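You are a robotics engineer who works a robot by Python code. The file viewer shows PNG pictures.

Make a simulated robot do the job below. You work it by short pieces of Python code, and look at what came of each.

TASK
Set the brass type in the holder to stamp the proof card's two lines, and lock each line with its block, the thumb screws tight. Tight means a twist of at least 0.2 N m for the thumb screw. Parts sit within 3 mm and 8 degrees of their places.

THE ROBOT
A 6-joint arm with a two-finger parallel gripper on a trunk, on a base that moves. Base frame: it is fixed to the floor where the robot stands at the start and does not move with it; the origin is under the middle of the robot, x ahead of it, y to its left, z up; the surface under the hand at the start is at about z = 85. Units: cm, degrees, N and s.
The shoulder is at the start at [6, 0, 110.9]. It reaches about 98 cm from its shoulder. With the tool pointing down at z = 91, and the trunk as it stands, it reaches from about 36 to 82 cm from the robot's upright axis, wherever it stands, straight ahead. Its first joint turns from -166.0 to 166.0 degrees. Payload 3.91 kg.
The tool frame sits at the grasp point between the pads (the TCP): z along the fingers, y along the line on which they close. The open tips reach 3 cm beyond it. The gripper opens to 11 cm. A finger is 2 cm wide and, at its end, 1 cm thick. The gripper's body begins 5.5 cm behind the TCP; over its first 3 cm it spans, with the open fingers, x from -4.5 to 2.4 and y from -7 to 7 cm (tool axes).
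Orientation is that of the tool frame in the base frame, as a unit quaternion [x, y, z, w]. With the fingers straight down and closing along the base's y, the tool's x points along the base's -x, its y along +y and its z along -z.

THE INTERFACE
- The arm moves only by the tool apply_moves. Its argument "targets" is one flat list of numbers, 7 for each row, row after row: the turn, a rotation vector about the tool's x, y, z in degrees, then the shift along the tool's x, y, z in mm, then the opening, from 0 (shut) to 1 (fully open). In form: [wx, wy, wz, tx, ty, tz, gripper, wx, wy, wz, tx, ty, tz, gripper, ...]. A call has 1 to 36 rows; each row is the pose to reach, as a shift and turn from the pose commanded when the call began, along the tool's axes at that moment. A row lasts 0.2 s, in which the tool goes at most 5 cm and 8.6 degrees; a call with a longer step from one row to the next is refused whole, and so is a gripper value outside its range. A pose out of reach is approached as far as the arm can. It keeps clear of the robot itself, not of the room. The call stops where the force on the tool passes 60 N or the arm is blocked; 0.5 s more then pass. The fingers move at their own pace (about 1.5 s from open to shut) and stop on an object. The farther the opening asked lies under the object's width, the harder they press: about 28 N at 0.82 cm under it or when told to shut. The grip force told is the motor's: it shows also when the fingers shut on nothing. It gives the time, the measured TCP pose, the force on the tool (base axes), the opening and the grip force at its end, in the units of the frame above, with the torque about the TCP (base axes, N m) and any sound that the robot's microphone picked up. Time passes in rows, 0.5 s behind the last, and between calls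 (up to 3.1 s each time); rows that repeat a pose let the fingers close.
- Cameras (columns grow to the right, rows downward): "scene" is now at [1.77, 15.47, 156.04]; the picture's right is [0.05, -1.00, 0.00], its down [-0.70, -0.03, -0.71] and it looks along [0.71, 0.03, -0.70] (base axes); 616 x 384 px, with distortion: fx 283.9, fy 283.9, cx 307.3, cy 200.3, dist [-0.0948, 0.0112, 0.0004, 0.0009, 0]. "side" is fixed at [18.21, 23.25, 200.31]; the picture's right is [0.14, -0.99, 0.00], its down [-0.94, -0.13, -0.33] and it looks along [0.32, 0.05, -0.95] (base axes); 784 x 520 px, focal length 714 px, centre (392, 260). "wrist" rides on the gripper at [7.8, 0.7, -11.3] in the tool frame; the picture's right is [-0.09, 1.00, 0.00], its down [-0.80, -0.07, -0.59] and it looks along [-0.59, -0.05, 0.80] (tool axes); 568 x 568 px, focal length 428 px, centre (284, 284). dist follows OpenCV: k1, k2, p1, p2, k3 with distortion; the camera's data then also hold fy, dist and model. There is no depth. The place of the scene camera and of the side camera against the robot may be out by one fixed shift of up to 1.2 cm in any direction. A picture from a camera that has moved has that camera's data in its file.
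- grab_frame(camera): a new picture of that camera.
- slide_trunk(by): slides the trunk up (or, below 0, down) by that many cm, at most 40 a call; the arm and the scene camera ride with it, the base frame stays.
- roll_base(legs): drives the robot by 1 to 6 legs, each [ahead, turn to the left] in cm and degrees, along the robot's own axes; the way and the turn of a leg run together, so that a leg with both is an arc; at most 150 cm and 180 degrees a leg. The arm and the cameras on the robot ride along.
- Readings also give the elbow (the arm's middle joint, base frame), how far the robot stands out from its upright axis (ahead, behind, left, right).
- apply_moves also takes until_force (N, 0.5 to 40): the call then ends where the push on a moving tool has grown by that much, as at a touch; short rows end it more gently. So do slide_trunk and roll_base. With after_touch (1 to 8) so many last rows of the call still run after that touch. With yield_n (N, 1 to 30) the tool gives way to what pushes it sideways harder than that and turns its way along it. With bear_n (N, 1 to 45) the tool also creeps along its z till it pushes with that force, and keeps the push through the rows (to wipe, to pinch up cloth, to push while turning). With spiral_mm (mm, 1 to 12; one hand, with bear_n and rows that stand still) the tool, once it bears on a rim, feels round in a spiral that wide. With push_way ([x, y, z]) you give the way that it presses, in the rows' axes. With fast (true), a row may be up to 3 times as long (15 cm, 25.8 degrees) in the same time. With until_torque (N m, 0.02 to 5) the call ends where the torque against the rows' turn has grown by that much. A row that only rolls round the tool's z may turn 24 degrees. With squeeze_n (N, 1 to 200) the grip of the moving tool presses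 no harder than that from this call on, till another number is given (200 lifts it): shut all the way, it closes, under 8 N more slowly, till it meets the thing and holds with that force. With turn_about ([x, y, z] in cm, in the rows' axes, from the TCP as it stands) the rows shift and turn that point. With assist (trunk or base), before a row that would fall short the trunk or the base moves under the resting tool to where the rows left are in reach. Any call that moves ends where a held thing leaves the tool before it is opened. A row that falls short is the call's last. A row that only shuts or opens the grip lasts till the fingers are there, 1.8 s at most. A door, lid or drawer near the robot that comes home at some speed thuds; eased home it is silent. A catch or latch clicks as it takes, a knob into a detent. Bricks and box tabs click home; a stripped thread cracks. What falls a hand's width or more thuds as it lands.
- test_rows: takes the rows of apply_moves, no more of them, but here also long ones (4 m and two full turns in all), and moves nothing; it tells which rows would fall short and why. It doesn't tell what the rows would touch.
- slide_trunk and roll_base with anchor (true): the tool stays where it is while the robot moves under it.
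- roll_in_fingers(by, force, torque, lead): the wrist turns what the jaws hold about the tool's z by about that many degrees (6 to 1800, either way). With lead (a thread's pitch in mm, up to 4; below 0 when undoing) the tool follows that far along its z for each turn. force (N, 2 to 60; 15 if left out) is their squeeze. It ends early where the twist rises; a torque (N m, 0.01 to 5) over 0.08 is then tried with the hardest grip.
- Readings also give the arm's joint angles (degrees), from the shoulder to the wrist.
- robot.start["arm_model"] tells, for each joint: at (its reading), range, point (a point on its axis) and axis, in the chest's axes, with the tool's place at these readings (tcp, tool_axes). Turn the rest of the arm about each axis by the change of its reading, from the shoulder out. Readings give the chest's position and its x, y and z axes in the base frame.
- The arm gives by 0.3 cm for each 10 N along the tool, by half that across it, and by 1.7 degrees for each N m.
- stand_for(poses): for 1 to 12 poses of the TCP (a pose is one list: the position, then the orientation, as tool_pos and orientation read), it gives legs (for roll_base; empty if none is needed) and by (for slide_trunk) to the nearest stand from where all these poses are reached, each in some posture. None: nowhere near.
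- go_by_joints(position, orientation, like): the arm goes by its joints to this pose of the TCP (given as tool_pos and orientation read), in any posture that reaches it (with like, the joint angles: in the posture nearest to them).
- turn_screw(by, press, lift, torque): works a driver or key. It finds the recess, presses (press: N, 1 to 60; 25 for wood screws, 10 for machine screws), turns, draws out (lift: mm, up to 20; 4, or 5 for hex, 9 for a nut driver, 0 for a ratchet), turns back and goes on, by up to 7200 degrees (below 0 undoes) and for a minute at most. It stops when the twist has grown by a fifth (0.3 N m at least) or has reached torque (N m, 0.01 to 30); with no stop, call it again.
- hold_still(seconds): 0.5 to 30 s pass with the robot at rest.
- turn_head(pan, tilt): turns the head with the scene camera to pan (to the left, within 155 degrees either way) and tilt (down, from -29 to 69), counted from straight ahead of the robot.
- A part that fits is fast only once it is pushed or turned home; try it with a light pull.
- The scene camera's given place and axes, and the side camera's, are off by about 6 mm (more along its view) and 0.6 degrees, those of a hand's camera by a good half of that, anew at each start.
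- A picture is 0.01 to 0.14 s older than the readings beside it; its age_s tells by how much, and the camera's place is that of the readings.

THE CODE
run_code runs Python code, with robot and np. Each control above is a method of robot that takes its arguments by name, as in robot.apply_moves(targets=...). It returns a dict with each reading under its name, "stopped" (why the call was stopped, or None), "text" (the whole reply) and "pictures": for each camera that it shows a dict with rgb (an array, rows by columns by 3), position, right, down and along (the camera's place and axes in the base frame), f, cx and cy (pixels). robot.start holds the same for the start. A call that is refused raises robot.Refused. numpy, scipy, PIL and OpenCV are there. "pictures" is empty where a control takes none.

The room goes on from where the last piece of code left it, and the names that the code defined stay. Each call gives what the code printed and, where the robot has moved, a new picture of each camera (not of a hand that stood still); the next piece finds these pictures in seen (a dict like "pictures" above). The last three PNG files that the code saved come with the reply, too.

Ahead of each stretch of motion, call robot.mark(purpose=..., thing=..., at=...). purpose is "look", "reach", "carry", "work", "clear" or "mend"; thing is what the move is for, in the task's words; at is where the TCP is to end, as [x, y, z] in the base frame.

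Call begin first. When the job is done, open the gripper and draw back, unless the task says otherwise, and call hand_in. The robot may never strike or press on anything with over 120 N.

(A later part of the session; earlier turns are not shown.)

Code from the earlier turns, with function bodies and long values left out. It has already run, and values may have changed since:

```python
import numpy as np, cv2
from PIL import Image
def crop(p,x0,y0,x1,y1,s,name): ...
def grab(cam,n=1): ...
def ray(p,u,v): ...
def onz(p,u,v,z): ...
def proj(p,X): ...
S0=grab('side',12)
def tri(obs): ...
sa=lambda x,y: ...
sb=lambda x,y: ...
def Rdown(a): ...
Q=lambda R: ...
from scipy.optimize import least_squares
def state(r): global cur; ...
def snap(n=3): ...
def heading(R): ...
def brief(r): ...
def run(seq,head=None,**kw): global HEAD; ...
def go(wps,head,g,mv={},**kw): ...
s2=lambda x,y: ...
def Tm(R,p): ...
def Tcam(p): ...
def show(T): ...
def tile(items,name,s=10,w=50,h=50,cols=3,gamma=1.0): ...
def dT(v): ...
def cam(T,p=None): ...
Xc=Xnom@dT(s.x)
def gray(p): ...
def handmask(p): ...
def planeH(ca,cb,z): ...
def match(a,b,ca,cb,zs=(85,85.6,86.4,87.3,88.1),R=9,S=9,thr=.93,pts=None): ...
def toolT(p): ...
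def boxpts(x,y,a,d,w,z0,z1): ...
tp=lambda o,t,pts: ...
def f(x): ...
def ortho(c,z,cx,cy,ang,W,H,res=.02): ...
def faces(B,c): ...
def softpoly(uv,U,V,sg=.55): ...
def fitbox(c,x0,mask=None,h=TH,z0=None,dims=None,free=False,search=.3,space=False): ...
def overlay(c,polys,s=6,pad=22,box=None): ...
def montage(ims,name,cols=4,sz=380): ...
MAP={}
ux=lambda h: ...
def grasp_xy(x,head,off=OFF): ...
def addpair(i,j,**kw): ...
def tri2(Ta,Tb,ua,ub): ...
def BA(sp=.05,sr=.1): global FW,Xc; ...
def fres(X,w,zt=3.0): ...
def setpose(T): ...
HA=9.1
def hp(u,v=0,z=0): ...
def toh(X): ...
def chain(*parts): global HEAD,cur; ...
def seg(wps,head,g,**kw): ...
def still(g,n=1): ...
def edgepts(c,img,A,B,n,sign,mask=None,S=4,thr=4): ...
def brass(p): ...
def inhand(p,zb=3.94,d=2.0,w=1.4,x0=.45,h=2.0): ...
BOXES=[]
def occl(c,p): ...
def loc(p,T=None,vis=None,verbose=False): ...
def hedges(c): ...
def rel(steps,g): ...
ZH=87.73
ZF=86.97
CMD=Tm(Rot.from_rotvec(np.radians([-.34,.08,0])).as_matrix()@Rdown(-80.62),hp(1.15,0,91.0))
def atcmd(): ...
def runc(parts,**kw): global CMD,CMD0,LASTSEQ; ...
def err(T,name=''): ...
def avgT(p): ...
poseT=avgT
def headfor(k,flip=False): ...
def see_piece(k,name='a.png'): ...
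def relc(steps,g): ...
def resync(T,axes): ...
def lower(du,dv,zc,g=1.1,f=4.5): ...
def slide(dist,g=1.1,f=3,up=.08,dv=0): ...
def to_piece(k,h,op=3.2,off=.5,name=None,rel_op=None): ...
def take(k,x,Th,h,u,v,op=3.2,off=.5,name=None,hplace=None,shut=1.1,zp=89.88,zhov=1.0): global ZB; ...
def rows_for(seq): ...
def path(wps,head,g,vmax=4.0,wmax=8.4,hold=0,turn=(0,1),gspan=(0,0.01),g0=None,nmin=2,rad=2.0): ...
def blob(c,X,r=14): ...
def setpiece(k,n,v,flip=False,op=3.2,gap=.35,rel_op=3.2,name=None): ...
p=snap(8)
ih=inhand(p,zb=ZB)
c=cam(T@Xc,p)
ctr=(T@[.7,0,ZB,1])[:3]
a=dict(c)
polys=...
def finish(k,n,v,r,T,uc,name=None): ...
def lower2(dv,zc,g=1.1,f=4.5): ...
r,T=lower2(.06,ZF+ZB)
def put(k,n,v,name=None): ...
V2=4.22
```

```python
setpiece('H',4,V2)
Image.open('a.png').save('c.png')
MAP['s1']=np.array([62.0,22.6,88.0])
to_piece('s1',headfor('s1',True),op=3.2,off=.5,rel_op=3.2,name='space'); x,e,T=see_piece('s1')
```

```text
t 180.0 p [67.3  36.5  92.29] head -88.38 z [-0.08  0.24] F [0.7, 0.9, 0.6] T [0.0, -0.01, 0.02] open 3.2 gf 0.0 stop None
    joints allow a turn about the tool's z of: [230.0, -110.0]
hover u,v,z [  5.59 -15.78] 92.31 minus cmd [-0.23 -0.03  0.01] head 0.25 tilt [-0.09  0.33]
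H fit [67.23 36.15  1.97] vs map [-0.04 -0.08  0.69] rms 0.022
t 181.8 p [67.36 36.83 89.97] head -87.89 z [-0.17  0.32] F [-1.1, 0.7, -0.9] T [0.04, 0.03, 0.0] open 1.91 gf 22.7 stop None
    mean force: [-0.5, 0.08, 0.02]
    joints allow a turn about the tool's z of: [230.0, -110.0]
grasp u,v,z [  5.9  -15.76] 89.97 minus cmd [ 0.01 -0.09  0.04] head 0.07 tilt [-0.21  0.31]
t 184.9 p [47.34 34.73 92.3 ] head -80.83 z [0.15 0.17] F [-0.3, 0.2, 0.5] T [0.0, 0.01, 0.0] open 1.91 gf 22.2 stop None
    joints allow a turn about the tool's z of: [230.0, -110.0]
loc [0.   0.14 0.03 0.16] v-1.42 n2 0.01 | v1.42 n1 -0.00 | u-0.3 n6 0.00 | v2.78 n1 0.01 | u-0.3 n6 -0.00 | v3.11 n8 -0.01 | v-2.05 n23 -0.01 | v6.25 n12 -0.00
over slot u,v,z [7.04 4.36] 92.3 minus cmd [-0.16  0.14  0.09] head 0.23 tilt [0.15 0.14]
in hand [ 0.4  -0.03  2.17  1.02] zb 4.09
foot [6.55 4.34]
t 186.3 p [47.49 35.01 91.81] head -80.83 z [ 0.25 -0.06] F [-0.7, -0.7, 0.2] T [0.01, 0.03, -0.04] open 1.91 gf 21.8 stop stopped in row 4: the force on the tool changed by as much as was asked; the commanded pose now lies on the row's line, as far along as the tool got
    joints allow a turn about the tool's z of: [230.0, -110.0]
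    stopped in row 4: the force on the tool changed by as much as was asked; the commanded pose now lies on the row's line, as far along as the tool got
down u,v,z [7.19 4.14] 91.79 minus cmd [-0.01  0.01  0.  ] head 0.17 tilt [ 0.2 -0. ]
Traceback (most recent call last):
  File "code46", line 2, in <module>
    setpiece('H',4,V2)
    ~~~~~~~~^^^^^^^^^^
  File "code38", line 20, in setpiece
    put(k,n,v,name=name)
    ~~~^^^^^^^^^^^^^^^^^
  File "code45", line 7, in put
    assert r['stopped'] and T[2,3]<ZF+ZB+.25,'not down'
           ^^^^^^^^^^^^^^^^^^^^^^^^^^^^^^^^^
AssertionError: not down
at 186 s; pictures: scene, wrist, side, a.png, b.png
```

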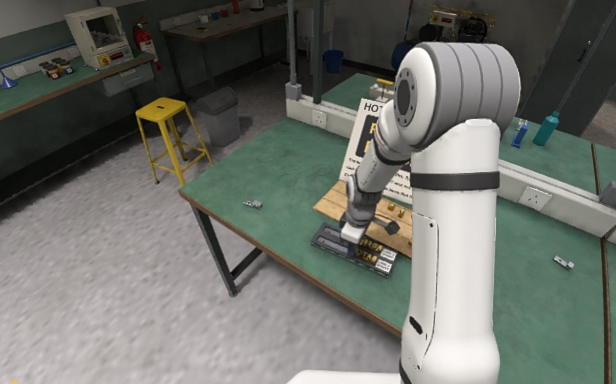

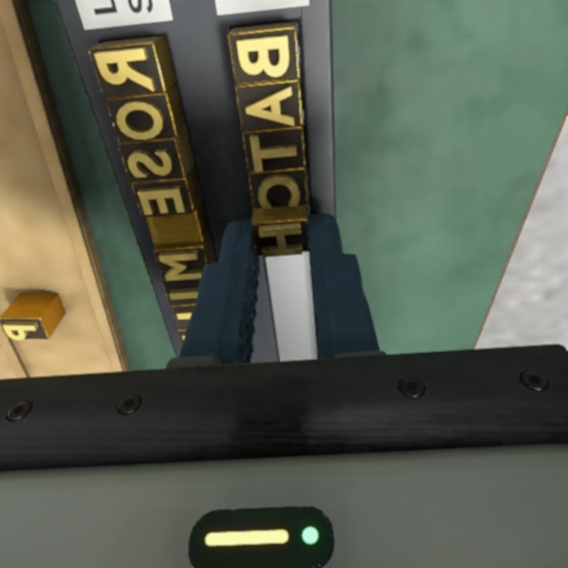

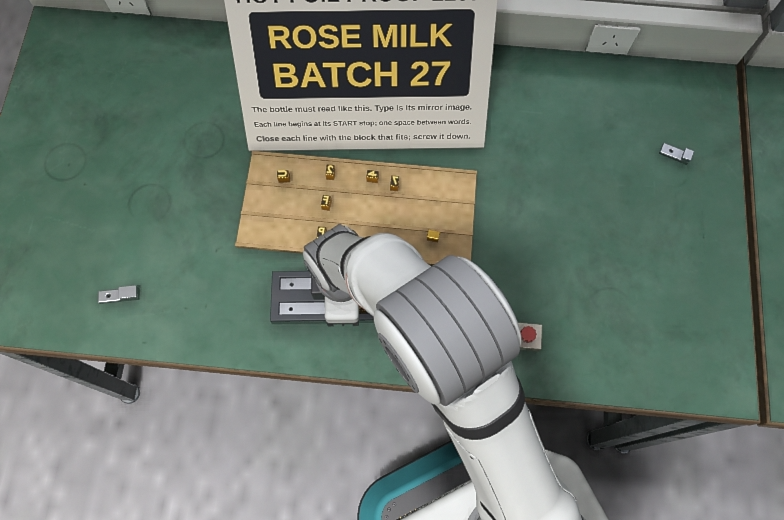

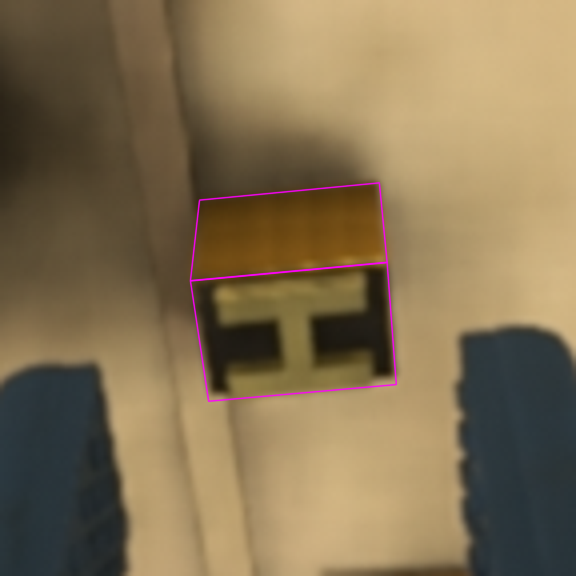

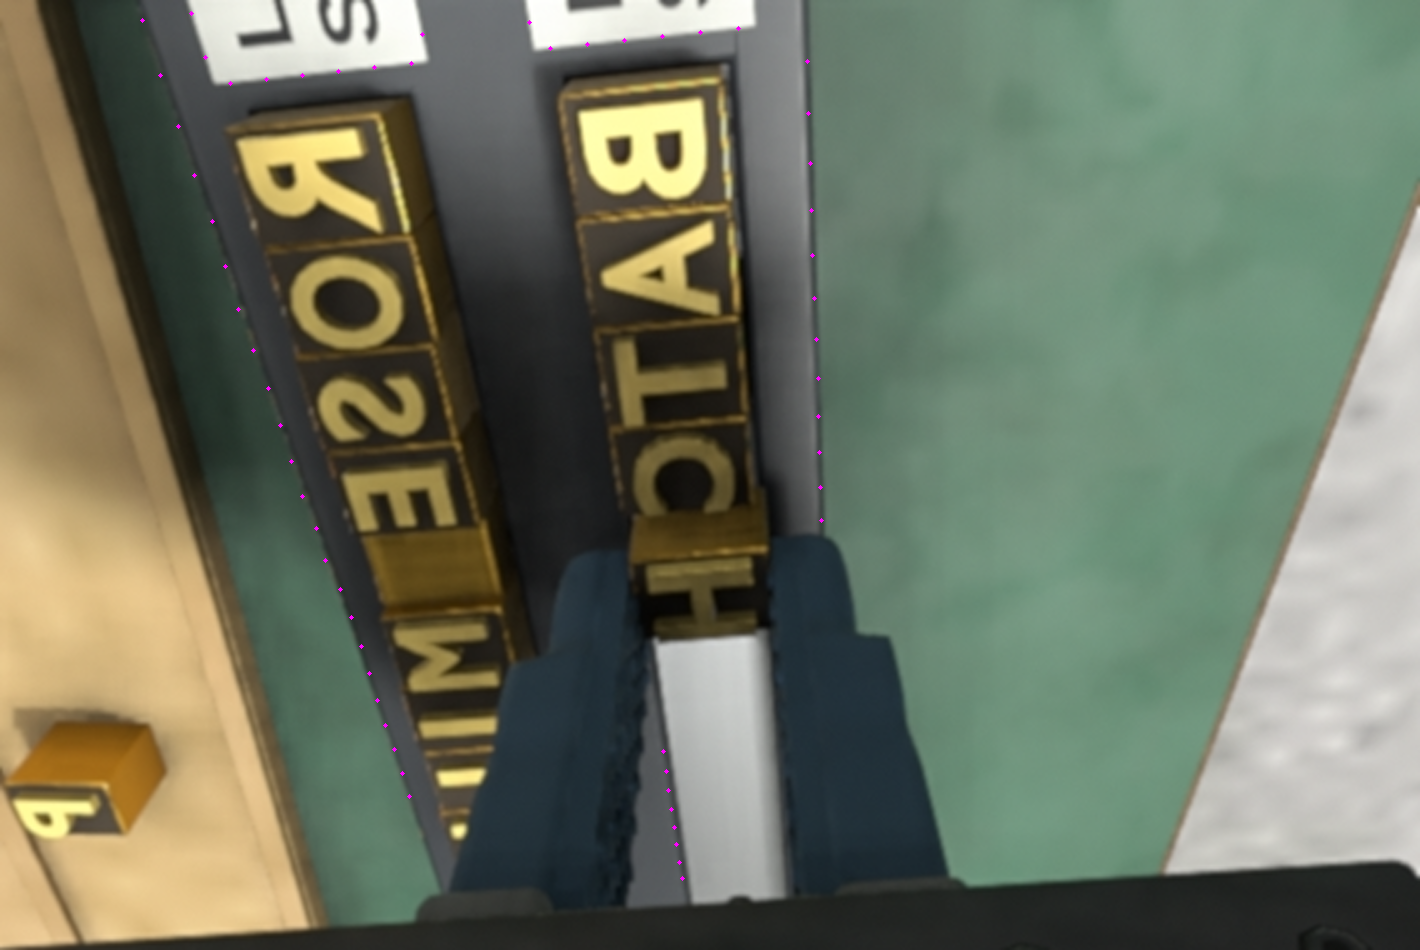

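```python
def predict_v(T,foot_v):
    """where the foot will be across the channel once the arm's radial offset has settled"""
    e=(T[:3,3]-CMD[:3,3])*[1,1,0]; rr=np.r_[CMD[:2,3]-[15.1,5.1],0]; rr/=np.linalg.norm(rr); er=(e@rr)*rr
    return foot_v+(-(-.72*er-.3*(e-er))@ux(HA))
def put(k,n,v,name=None,h=2.0):
    p=snap(); T=loc(p,vis='b.png',verbose=True); err(T,'over slot'); ih=np.array(inhand(p,zb=ZB,h=h)); print('in hand',ih,'zb',round(ZB,2))
    foot=toh((T@[.5,0,ZB,1])[:3]); pv=predict_v(T,foot[1]); print('foot',foot,'will be',round(pv,2))
    assert abs(foot[1]-v)<.3 and abs(ih[1])<.12 and .15<ih[0]<.85
    r,T=lower(max(0,ih[0]-.55),v-pv,ZF+ZB,f=5.5)
    assert r['stopped'] and T[2,3]<ZF+ZB+.25,'not down'
    finish(k,n,v,r,T,1.27+1.4*n,name)
r,T=lower2(.085,ZF+ZB)
assert r['stopped'] and T[2,3]<ZF+ZB+.25,'not down'
finish('H',4,V2,r,T,1.27+5.6)
MAP['s1']=np.array([62.0,22.6,88.0])
to_piece('s1',headfor('s1',True),op=3.2,off=.5,rel_op=3.2,name='space'); x,e,T=see_piece('s1')
```

```text
t 188.9 p [47.34 35.   91.09] head -80.83 z [0.24 0.1 ] F [-0.3, 0.7, 0.7] T [-0.01, 0.02, -0.03] open 1.91 gf 22.4 stop stopped in row 10: the force on the tool changed by as much as was asked; the commanded pose now lies on the row's line, as far along as the tool got
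    joints allow a turn about the tool's z of: [230.0, -110.0]
    stopped in row 10: the force on the tool changed by as much as was asked; the commanded pose now lies on the row's line, as far along as the tool got
down u,v,z [7.17 4.18] 91.06 minus cmd [-0.03 -0.04  0.  ] head 0.17 tilt [0.21 0.12]
t 190.7 p [47.42 34.83 91.17] head -80.83 z [0.24 0.1 ] F [-0.2, 1.3, 0.3] T [0.04, -0.02, -0.03] open 1.91 gf 22.6 stop stopped in row 6: the force on the tool changed by as much as was asked; the commanded pose now lies on the row's line, as far along as the tool got
    joints allow a turn about the tool's z of: [230.0, -110.0]
    stopped in row 6: the force on the tool changed by as much as was asked; the commanded pose now lies on the row's line, as far along as the tool got
slid u,v,z [7.   4.19] 91.14 minus cmd [ 0.   -0.04 -0.  ] head 0.19 tilt [0.19 0.15]
ended at 7.0 expected 6.87
t 194.8 p [62.58 22.57 92.34] head 177.71 z [0.35 0.22] F [-0.1, -0.1, 0.3] T [0.0, 0.03, -0.02] open 3.22 gf 0.0 stop None
    joints allow a turn about the tool's z of: [150.0, -190.0]
hover u,v,z [-7.44 -8.8 ] 92.3 minus cmd [-0.04  0.01  0.  ] head -0.29 tilt [0.3 0.2]
s1 fit [61.96 22.67 85.94] vs map [-0.04  0.07 -2.06] rms 0.054
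at 195 s; pictures: scene, wrist, side, b.png, a.png
```

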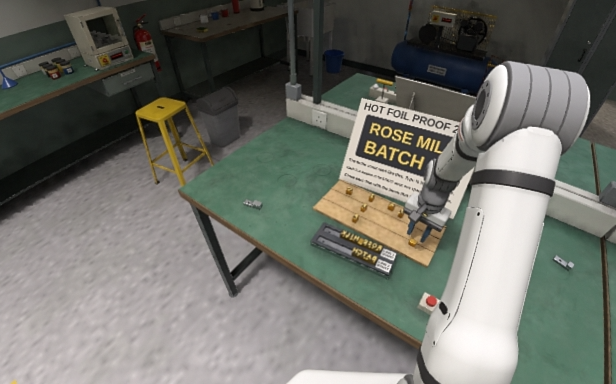

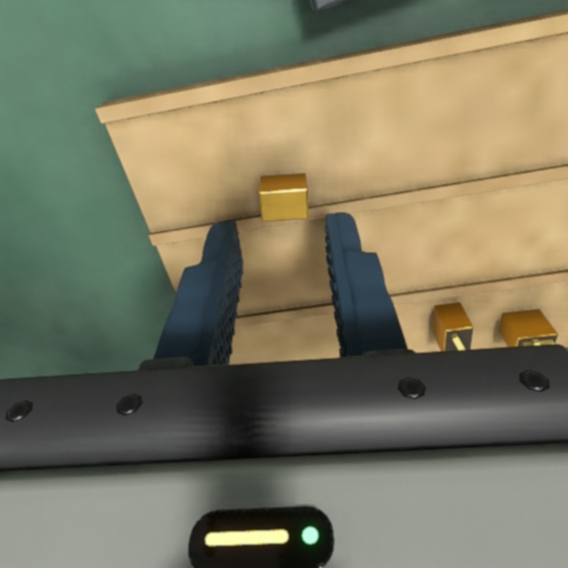

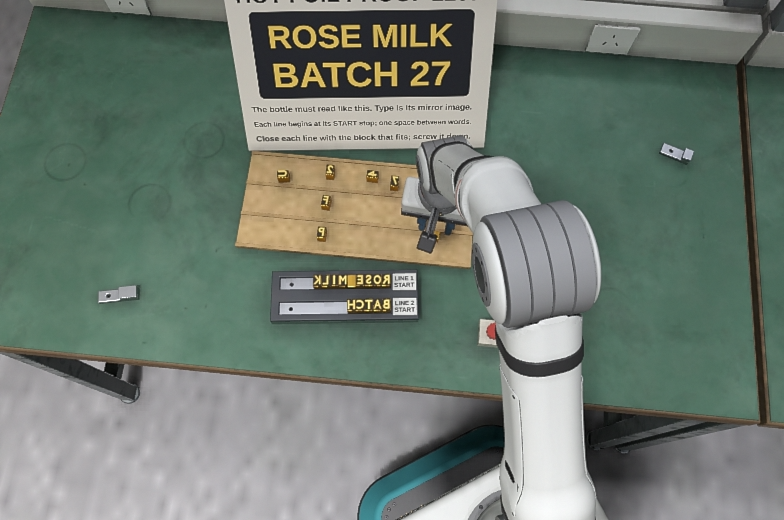

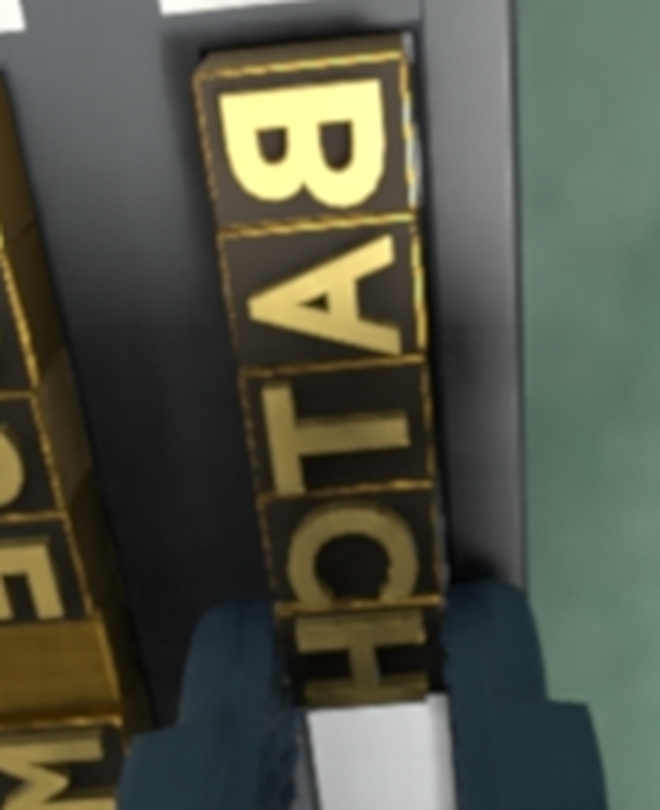

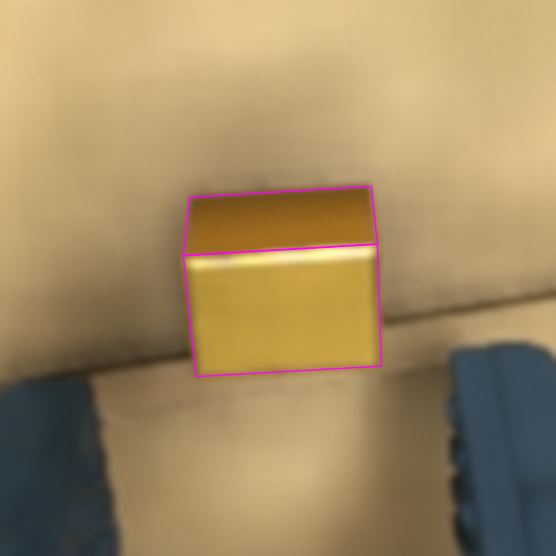

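```python
MAP['s1']=x
take('s1',x,T,x[2]-270,.05+1.4*5+.7+.35,V2,op=3.2,off=.45,name='space',zp=89.84)
put('s1',5,V2,name='space',h=1.5)
```

```text
t 196.5 p [62.54 22.68 89.96] head 175.99 z [0.12 0.23] F [0.2, -0.4, -0.3] T [0.03, -0.02, -0.02] open 1.95 gf 22.3 stop None
    mean force: [0.02, 0.21, -0.13]
    joints allow a turn about the tool's z of: [140.0, -190.0]
grasp u,v,z [-7.35 -8.79] 89.84 minus cmd [-0.04 -0.06  0.  ] head -0.01 tilt [0.17 0.25]
t 200.4 p [47.06 36.15 92.02] head -81.08 z [0.16 0.01] F [-0.4, 1.0, 0.0] T [0.0, 0.02, 0.01] open 1.89 gf 21.8 stop None
    joints allow a turn about the tool's z of: [220.0, -110.0]
loc [-0.   -0.01 -0.01  0.11] v3.11 n8 -0.01 | v-2.05 n22 -0.01 | v6.25 n12 0.01
over slot u,v,z [8.41 4.25] 91.99 minus cmd [-0.14  0.03 -0.09] head -0.07 tilt [ 0.07 -0.01]
in hand [ 0.46 -0.06  2.05 -5.02] zb 3.96
foot [7.91 4.24] will be 4.2
t 203.2 p [47.09 36.34 90.84] head -81.08 z [0.16 0.01] F [0.1, -0.1, 0.6] T [-0.03, 0.02, 0.0] open 1.89 gf 22.2 stop stopped in row 11: the force on the tool changed by as much as was asked; the commanded pose now lies on the row's line, as far along as the tool got
    joints allow a turn about the tool's z of: [220.0, -110.0]
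    stopped in row 11: the force on the tool changed by as much as was asked; the commanded pose now lies on the row's line, as far along as the tool got
down u,v,z [8.57 4.18] 90.87 minus cmd [ 0.02 -0.06  0.  ] head -0.13 tilt [0.01 0.03]
t 204.8 p [47.23 35.99 90.93] head -81.08 z [0.07 0.09] F [-0.1, 1.6, 0.0] T [0.03, -0.01, -0.02] open 1.89 gf 22.2 stop stopped in row 5: the force on the tool changed by as much as was asked; the commanded pose now lies on the row's line, as far along as the tool got
    joints allow a turn about the tool's z of: [220.0, -110.0]
    stopped in row 5: the force on the tool changed by as much as was asked; the commanded pose now lies on the row's line, as far along as the tool got
slid u,v,z [8.26 4.24] 91.03 minus cmd [-0.   -0.01  0.08] head -0.11 tilt [0.   0.12]
ended at 8.26 expected 8.27
at 205 s; pictures: scene, wrist, side, b.png
```

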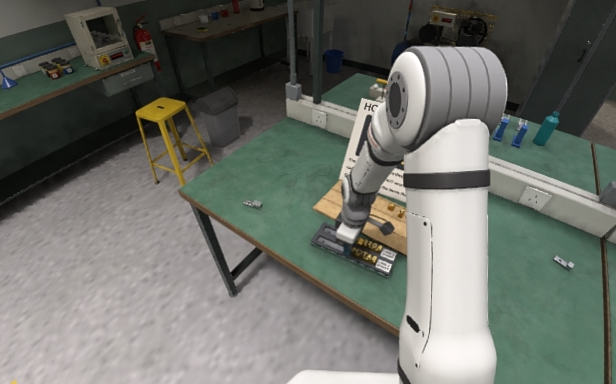

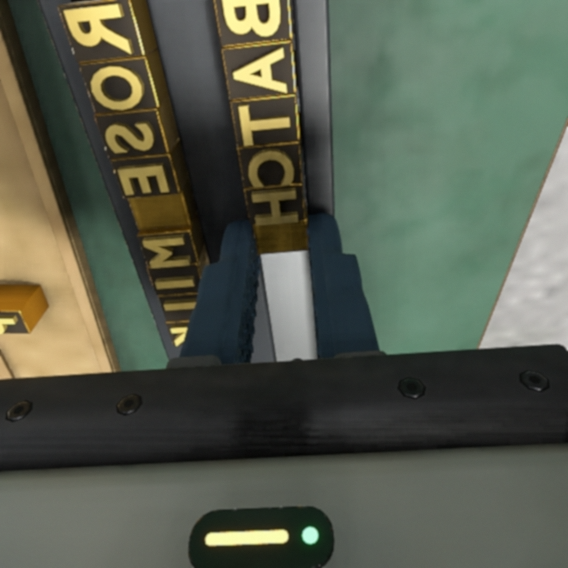

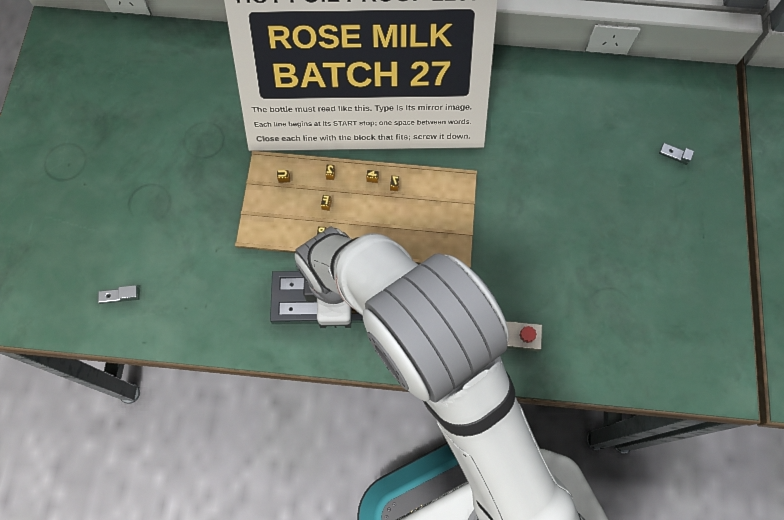

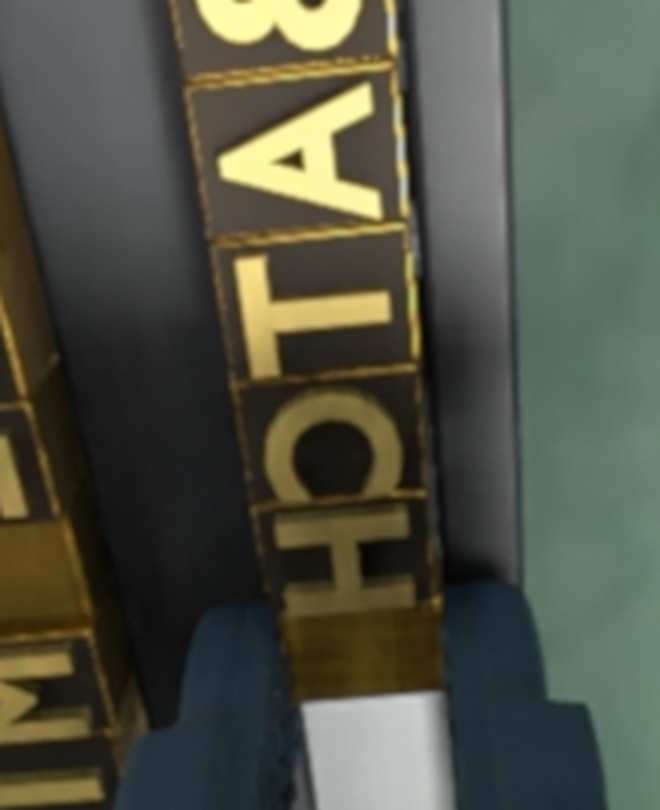

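```python
V2=4.225
setpiece('2',6,V2)
Image.open('a.png').save('c.png')
setpiece('7',7,V2)
```

```text
t 208.5 p [71.48 42.47 92.27] head -87.57 z [0.16 0.17] F [-0.2, -0.1, 0.1] T [-0.03, 0.0, 0.0] open 3.23 gf 0.1 stop None
    joints allow a turn about the tool's z of: [230.0, -110.0]
hover u,v,z [ 10.78 -20.72] 92.32 minus cmd [ 0.03 -0.16  0.02] head -0.11 tilt [0.19 0.22]
2 fit [71.19 41.95  3.21] vs map [-0.06  0.09  0.67] rms 0.021
t 210.4 p [71.13 42.31 89.74] head -86.92 z [0.24 0.25] F [0.0, 0.0, -0.5] T [-0.01, -0.01, 0.01] open 1.91 gf 22.4 stop None
    mean force: [0.05, 0.33, -0.14]
    joints allow a turn about the tool's z of: [230.0, -110.0]
grasp u,v,z [ 10.7  -20.43] 89.81 minus cmd [-0.13 -0.03 -0.12] head -0.20 tilt [0.21 0.24]
t 213.5 p [46.81 37.78 91.89] head -81.08 z [0.15 0.17] F [0.4, 0.7, -1.1] T [0.0, -0.03, -0.01] open 1.91 gf 23.1 stop None
    joints allow a turn about the tool's z of: [220.0, -120.0]
loc [ 0.   -0.02  0.03  0.11] v3.11 n8 -0.01 | v-2.05 n23 0.00 | v6.25 n11 0.00
over slot u,v,z [10.07  4.29] 91.89 minus cmd [ 0.07  0.07 -0.15] head -0.10 tilt [0.08 0.25]
in hand [ 0.48  0.01  2.12 -0.77] zb 3.93
foot [9.59 4.29] will be 4.26
t 216.0 p [46.94 37.86 90.94] head -81.08 z [0.15 0.17] F [-0.7, 0.1, 0.0] T [-0.03, 0.02, 0.0] open 1.91 gf 22.3 stop stopped in row 10: the force on the tool changed by as much as was asked; the commanded pose now lies on the row's line, as far along as the tool got
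    joints allow a turn about the tool's z of: [220.0, -120.0]
    stopped in row 10: the force on the tool changed by as much as was asked; the commanded pose now lies on the row's line, as far along as the tool got
down u,v,z [10.06  4.18] 90.95 minus cmd [ 0.06 -0.01  0.  ] head -0.11 tilt [0.17 0.25]
t 217.3 p [46.95 37.59 90.92] head -81.08 z [0.15 0.17] F [-2.0, -0.3, -1.0] T [0.0, 0.02, 0.02] open 1.91 gf 22.9 stop stopped in row 4: the force on the tool changed by as much as was asked; the commanded pose now lies on the row's line, as far along as the tool got
    joints allow a turn about the tool's z of: [220.0, -120.0]
    stopped in row 4: the force on the tool changed by as much as was asked; the commanded pose now lies on the row's line, as far along as the tool got
slid u,v,z [9.85 4.18] 90.98 minus cmd [-0.   -0.03 -0.05] head -0.12 tilt [0.16 0.22]
ended at 9.85 expected 9.67
t 220.8 p [70.76 30.9  92.43] head -88.38 z [-0.17  0.48] F [-0.7, 0.3, 0.3] T [0.01, 0.02, 0.02] open 3.2 gf 0.1 stop None
    joints allow a turn about the tool's z of: [240.0, -100.0]
hover u,v,z [ -0.52 -18.25] 92.41 minus cmd [-0.11 -0.05  0.11] head 0.04 tilt [-0.15  0.4 ]
7 fit [70.6  30.46  1.5 ] vs map [-0.08 -0.01 -0.07] rms 0.021
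t 222.6 p [70.52 31.01 89.94] head -88.54 z [-0.17  0.48] F [-0.3, -0.2, 0.4] T [-0.04, 0.01, 0.02] open 1.88 gf 22.6 stop None
    mean force: [-0.02, 0.07, 0.14]
    joints allow a turn about the tool's z of: [240.0, -100.0]
grasp u,v,z [ -0.37 -18.05] 89.89 minus cmd [-0.03  0.03  0.02] head -0.03 tilt [-0.11  0.44]
t 225.6 p [46.91 39.19 92.04] head -81.24 z [0.06 0.25] F [0.0, -0.1, -0.7] T [0.02, 0.01, 0.0] open 1.88 gf 22.7 stop None
    joints allow a turn about the tool's z of: [220.0, -120.0]
loc [0.07 0.04 0.04 0.15] v-1.09 n1 0.04 | v3.11 n6 -0.02 | u18.2 n3 -0.01 | v-2.05 n22 0.00 | v6.25 n12 0.01
over slot u,v,z [11.5   4.13] 92.02 minus cmd [ 0.1  -0.09 -0.11] head -0.16 tilt [0.02 0.27]
in hand [ 0.31 -0.03  2.13 -1.42] zb 4.01
foot [11.02  4.13] will be 4.2
t 228.2 p [46.75 39.29 90.94] head -81.24 z [0.06 0.25] F [-0.4, -0.6, 1.1] T [0.01, -0.02, 0.03] open 1.88 gf 23.1 stop stopped in row 10: the force on the tool changed by as much as was asked; the commanded pose now lies on the row's line, as far along as the tool got
    joints allow a turn about the tool's z of: [220.0, -120.0]
    stopped in row 10: the force on the tool changed by as much as was asked; the commanded pose now lies on the row's line, as far along as the tool got
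down u,v,z [11.56  4.23] 90.98 minus cmd [ 0.16 -0.01  0.  ] head -0.17 tilt [0.02 0.26]
t 229.7 p [46.72 38.97 91.11] head -81.24 z [0.06 0.25] F [-0.5, -0.3, 0.3] T [0.01, -0.03, -0.02] open 1.88 gf 23.0 stop stopped in row 5: the force on the tool changed by as much as was asked; the commanded pose now lies on the row's line, as far along as the tool got
    joints allow a turn about the tool's z of: [220.0, -120.0]
    stopped in row 5: the force on the tool changed by as much as was asked; the commanded pose now lies on the row's line, as far along as the tool got
slid u,v,z [11.22  4.17] 91.11 minus cmd [ 0.   -0.08  0.05] head -0.14 tilt [0.02 0.19]
ended at 11.22 expected 11.07
at 230 s; pictures: scene, wrist, side, c.png, a.png, b.png
```

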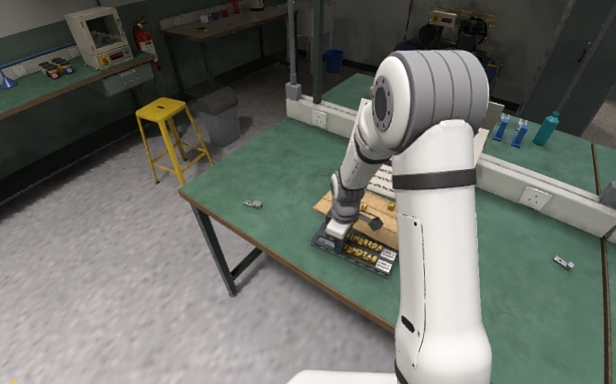

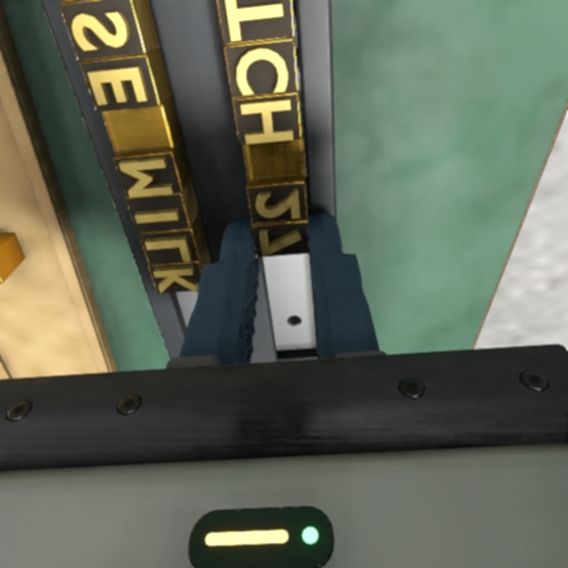

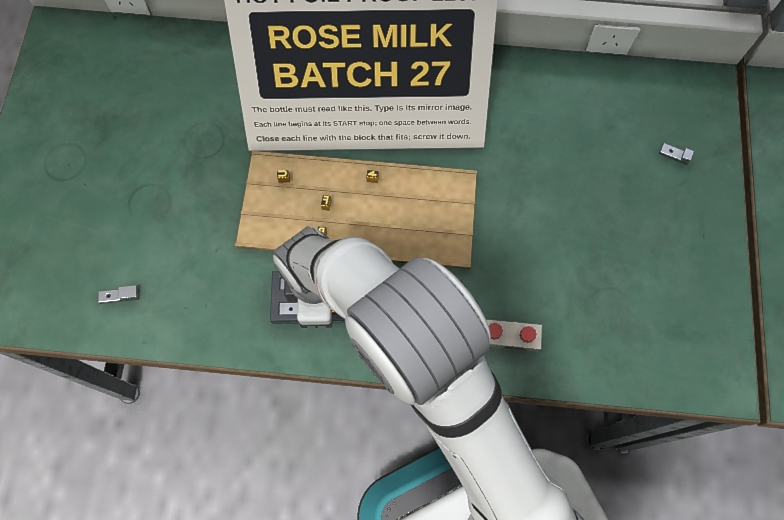

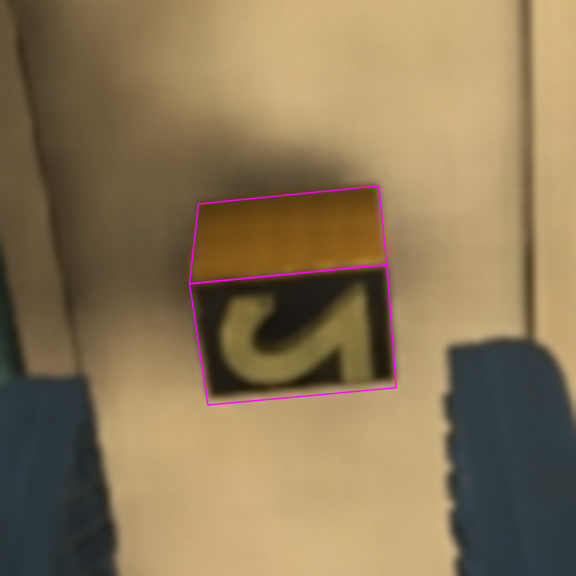

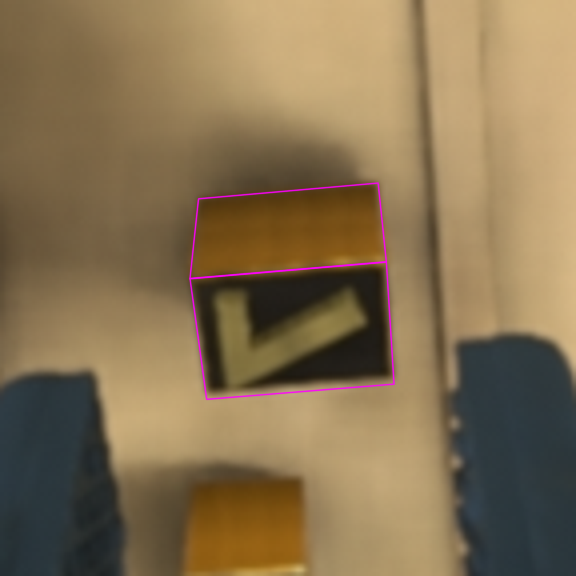

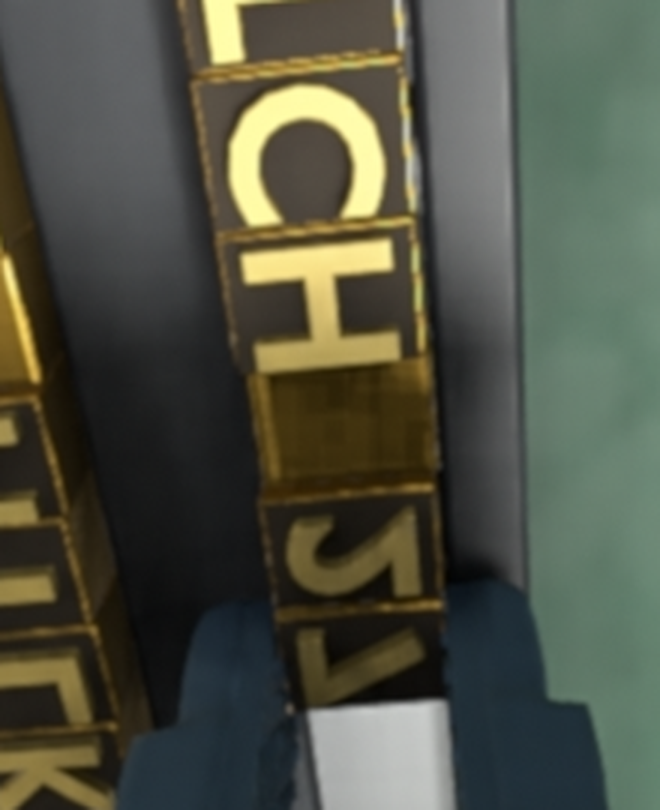

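```python
p=snap(6); T=loc(p); c=cam(T@Xc,p)
def ruler(c,z,name,u0=-.5,u1=18.5,v0=-2.3,v1=6.5,res=.0125,marks=None):
    o=ortho(c,z,*hp((u0+u1)/2,(v0+v1)/2)[:2],HA,u1-u0,v1-v0,res=res).copy()
    for u in (np.arange(10)*1.4+.05 if marks is None else marks):
        x=int((u1-u)/res)
        for v in(-1.3,1.3,2.9,5.5): y=int((v-v0)/res); cv2.line(o,(x,y-14),(x,y+14),(255,0,255),1)
    Image.fromarray(o).save(name); return o
ruler(c,ZF+2,'a.png')
ZTAB=85.3
BL=dict(head=np.array([44.75,71.1,0]),h=-77.)
robot.mark(purpose='reach',thing='block for line 2',at=[44.75,71.1,89.3])
p0=CMD[:3,3].copy(); g=BL['head']-.6*ux(BL['h'])
runc([still(3.1,1),seg([p0*[1,1,0]+[0,0,94.8],g+[0,0,94.8],g+[0,0,93]],BL['h'],4.4,vmax=4,turn=(.1,.9),hold=1,rad=1.6,g0=3.1,gspan=(.3,1))])
PB=snap(6); TB=poseT(PB); err(TB)
crop(PB,200,110,370,330,6,'b.png')
```

```text
t 233.3 p [44.85 71.62 93.03] head -77.34 z [-0.04  0.32] F [0.2, -0.6, -0.3] T [0.0, -0.01, -0.02] open 4.41 gf 0.0 stop None
    joints allow a turn about the tool's z of: [210.0, -130.0]
 u,v,z [43.86  0.92] 93.12 minus cmd [-0.06 -0.17  0.12] head -0.32 tilt [-0.05  0.25]
at 233 s; pictures: scene, wrist, side, a.png, b.png
```

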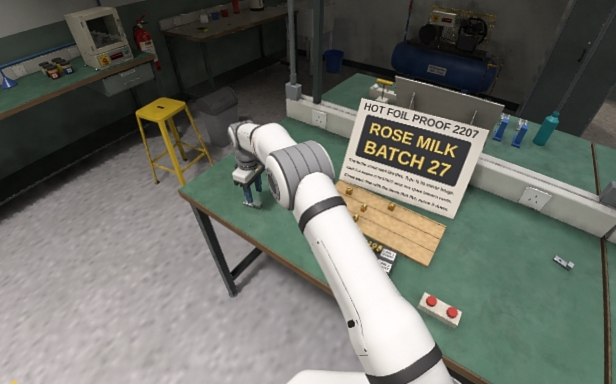

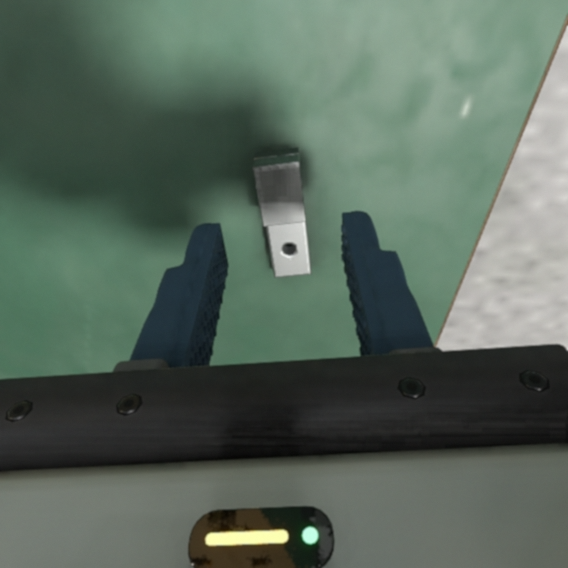

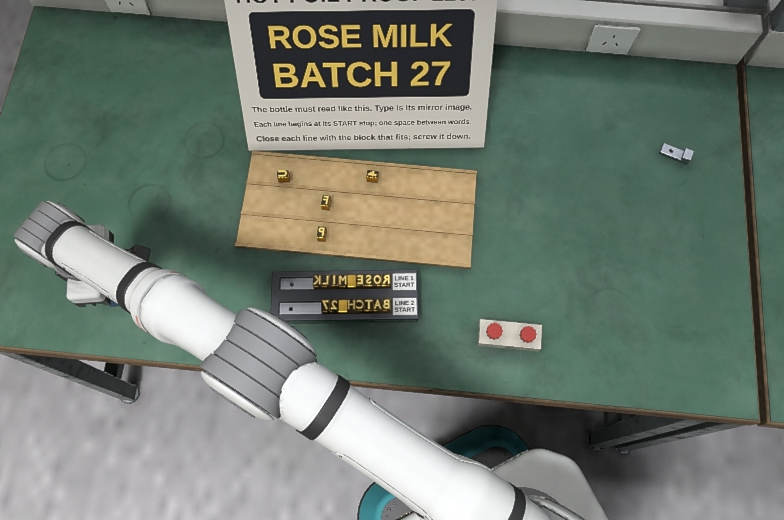

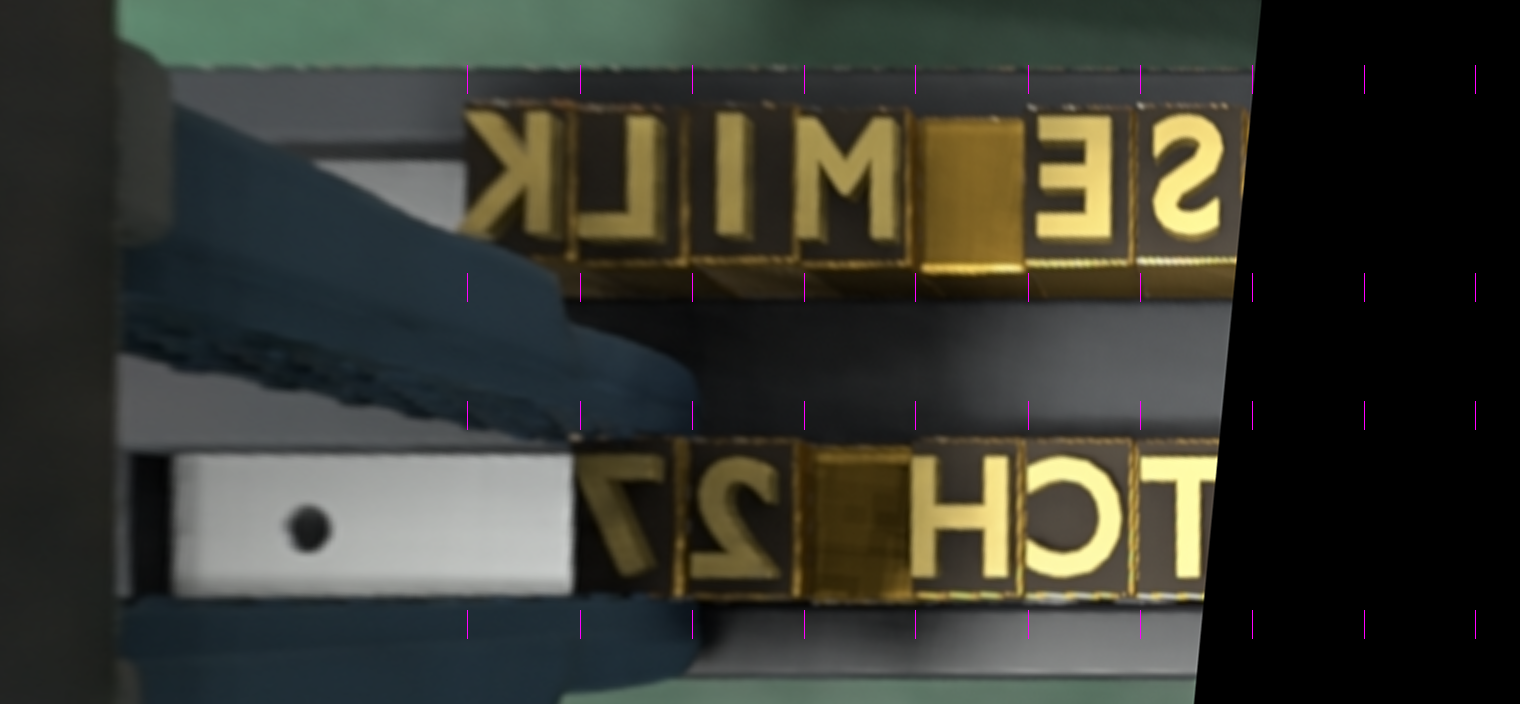

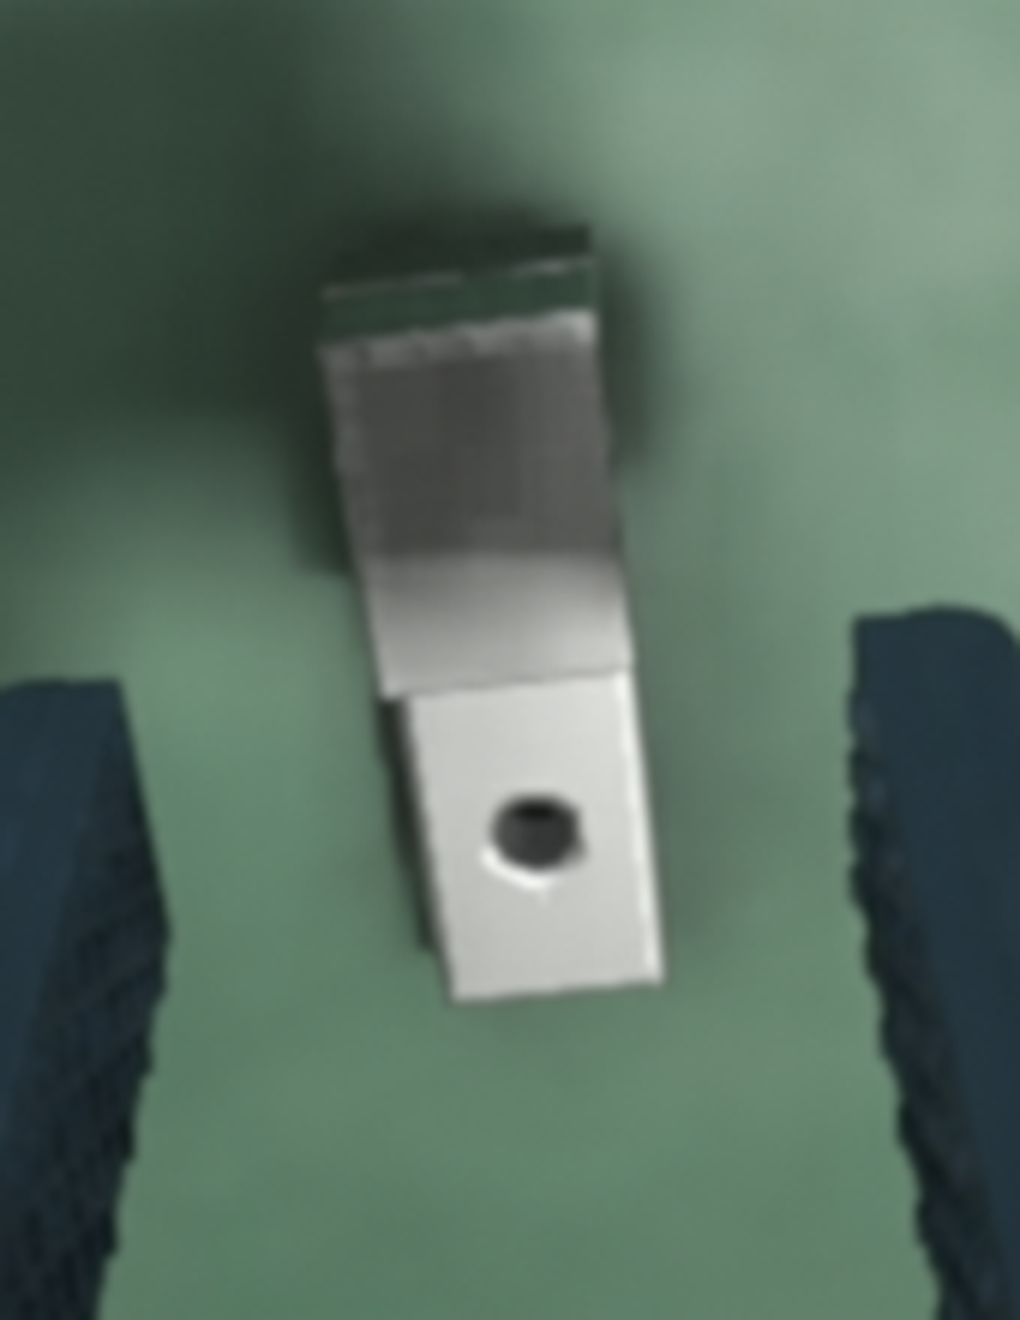

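```python
def blockpts(x,y,h,zt,hpl,hh,Lh,Lt,Lo,W=2.0):
    """x,y: middle of the front face; h: heading from the tail to the head"""
    e=ux(h); s=np.cross([0,0,-1],e); o=np.array([x,y,zt]); P=lambda a,b,z:o-a*e+b*W/2*s+[0,0,z]
    return dict(hNL=P(0,-1,hh),hNR=P(0,1,hh),hFR=P(Lh,1,hh),hFL=P(Lh,-1,hh),pFL=P(Lt,-1,hpl),pFR=P(Lt,1,hpl),bNR=P(0,1,0),bNL=P(0,-1,0),mNL=P(0,-1,hpl),mNR=P(0,1,hpl),bFL=P(Lt,-1,0),bFR=P(Lt,1,0),hole=P(Lo,0,hpl))
def blockpolys(B): return [[B[k] for k in q] for q in(['hNL','hNR','hFR','hFL'],['mNL','mNR','pFR','pFL'],['bNL','bNR','bFR','bFL'])]+[[B['hole']+.4*ux(a) for a in range(0,360,20)]]
ob=dict(hNL=(318,348),hNR=(598,312),hFR=(635,665),hFL=(383,698),pFL=(455,1002),pFR=(665,982),bNR=(590,226),mNL=(324,293),mNR=(596,260),bFL=(425,950),hole=(535,838))
cb=cam(TB@Xc,PB)
def fitblock(c,ob,x0,org,s,prior):
    def f(x):
        B=blockpts(*x); return np.r_[np.concatenate([(proj(c,B[k])[0]-(np.array(v)/s+org-.5))/.4 for k,v in ob.items()]),[(x[i]-m)/sd for i,(m,sd) in prior.items()]]
    r=least_squares(f,x0); J=r.jac; return r.x,np.sqrt(np.diag(np.linalg.inv(J.T@J))),np.abs(r.fun).max()
for pr in({},{3:(85.3,.05)}):
    xb,sd,e=fitblock(cb,ob,[45,69.7,-77,85.3,.8,1.8,3,7,5.1],np.array([200,110]),6,pr); print(xb,sd,e)
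Image.fromarray(overlay(cb,blockpolys(blockpts(*xb)),s=6,box=(230,130,340,295))).save('a.png')
crop(S0,465,305,555,365,12,'b.png')
```

```text
[ 45.31  69.92 -75.96  85.11   0.79   1.81   2.83   6.51   4.9 ] [0.01 0.04 0.12 0.12 0.04 0.05 0.03 0.05 0.04] 7.972958027027772
[ 45.32  69.87 -75.93  85.27   0.77   1.77   2.81   6.45   4.86] [0.01 0.02 0.12 0.05 0.04 0.05 0.02 0.03 0.03] 7.688921475257473
at 233 s; pictures: a.png, b.png
```

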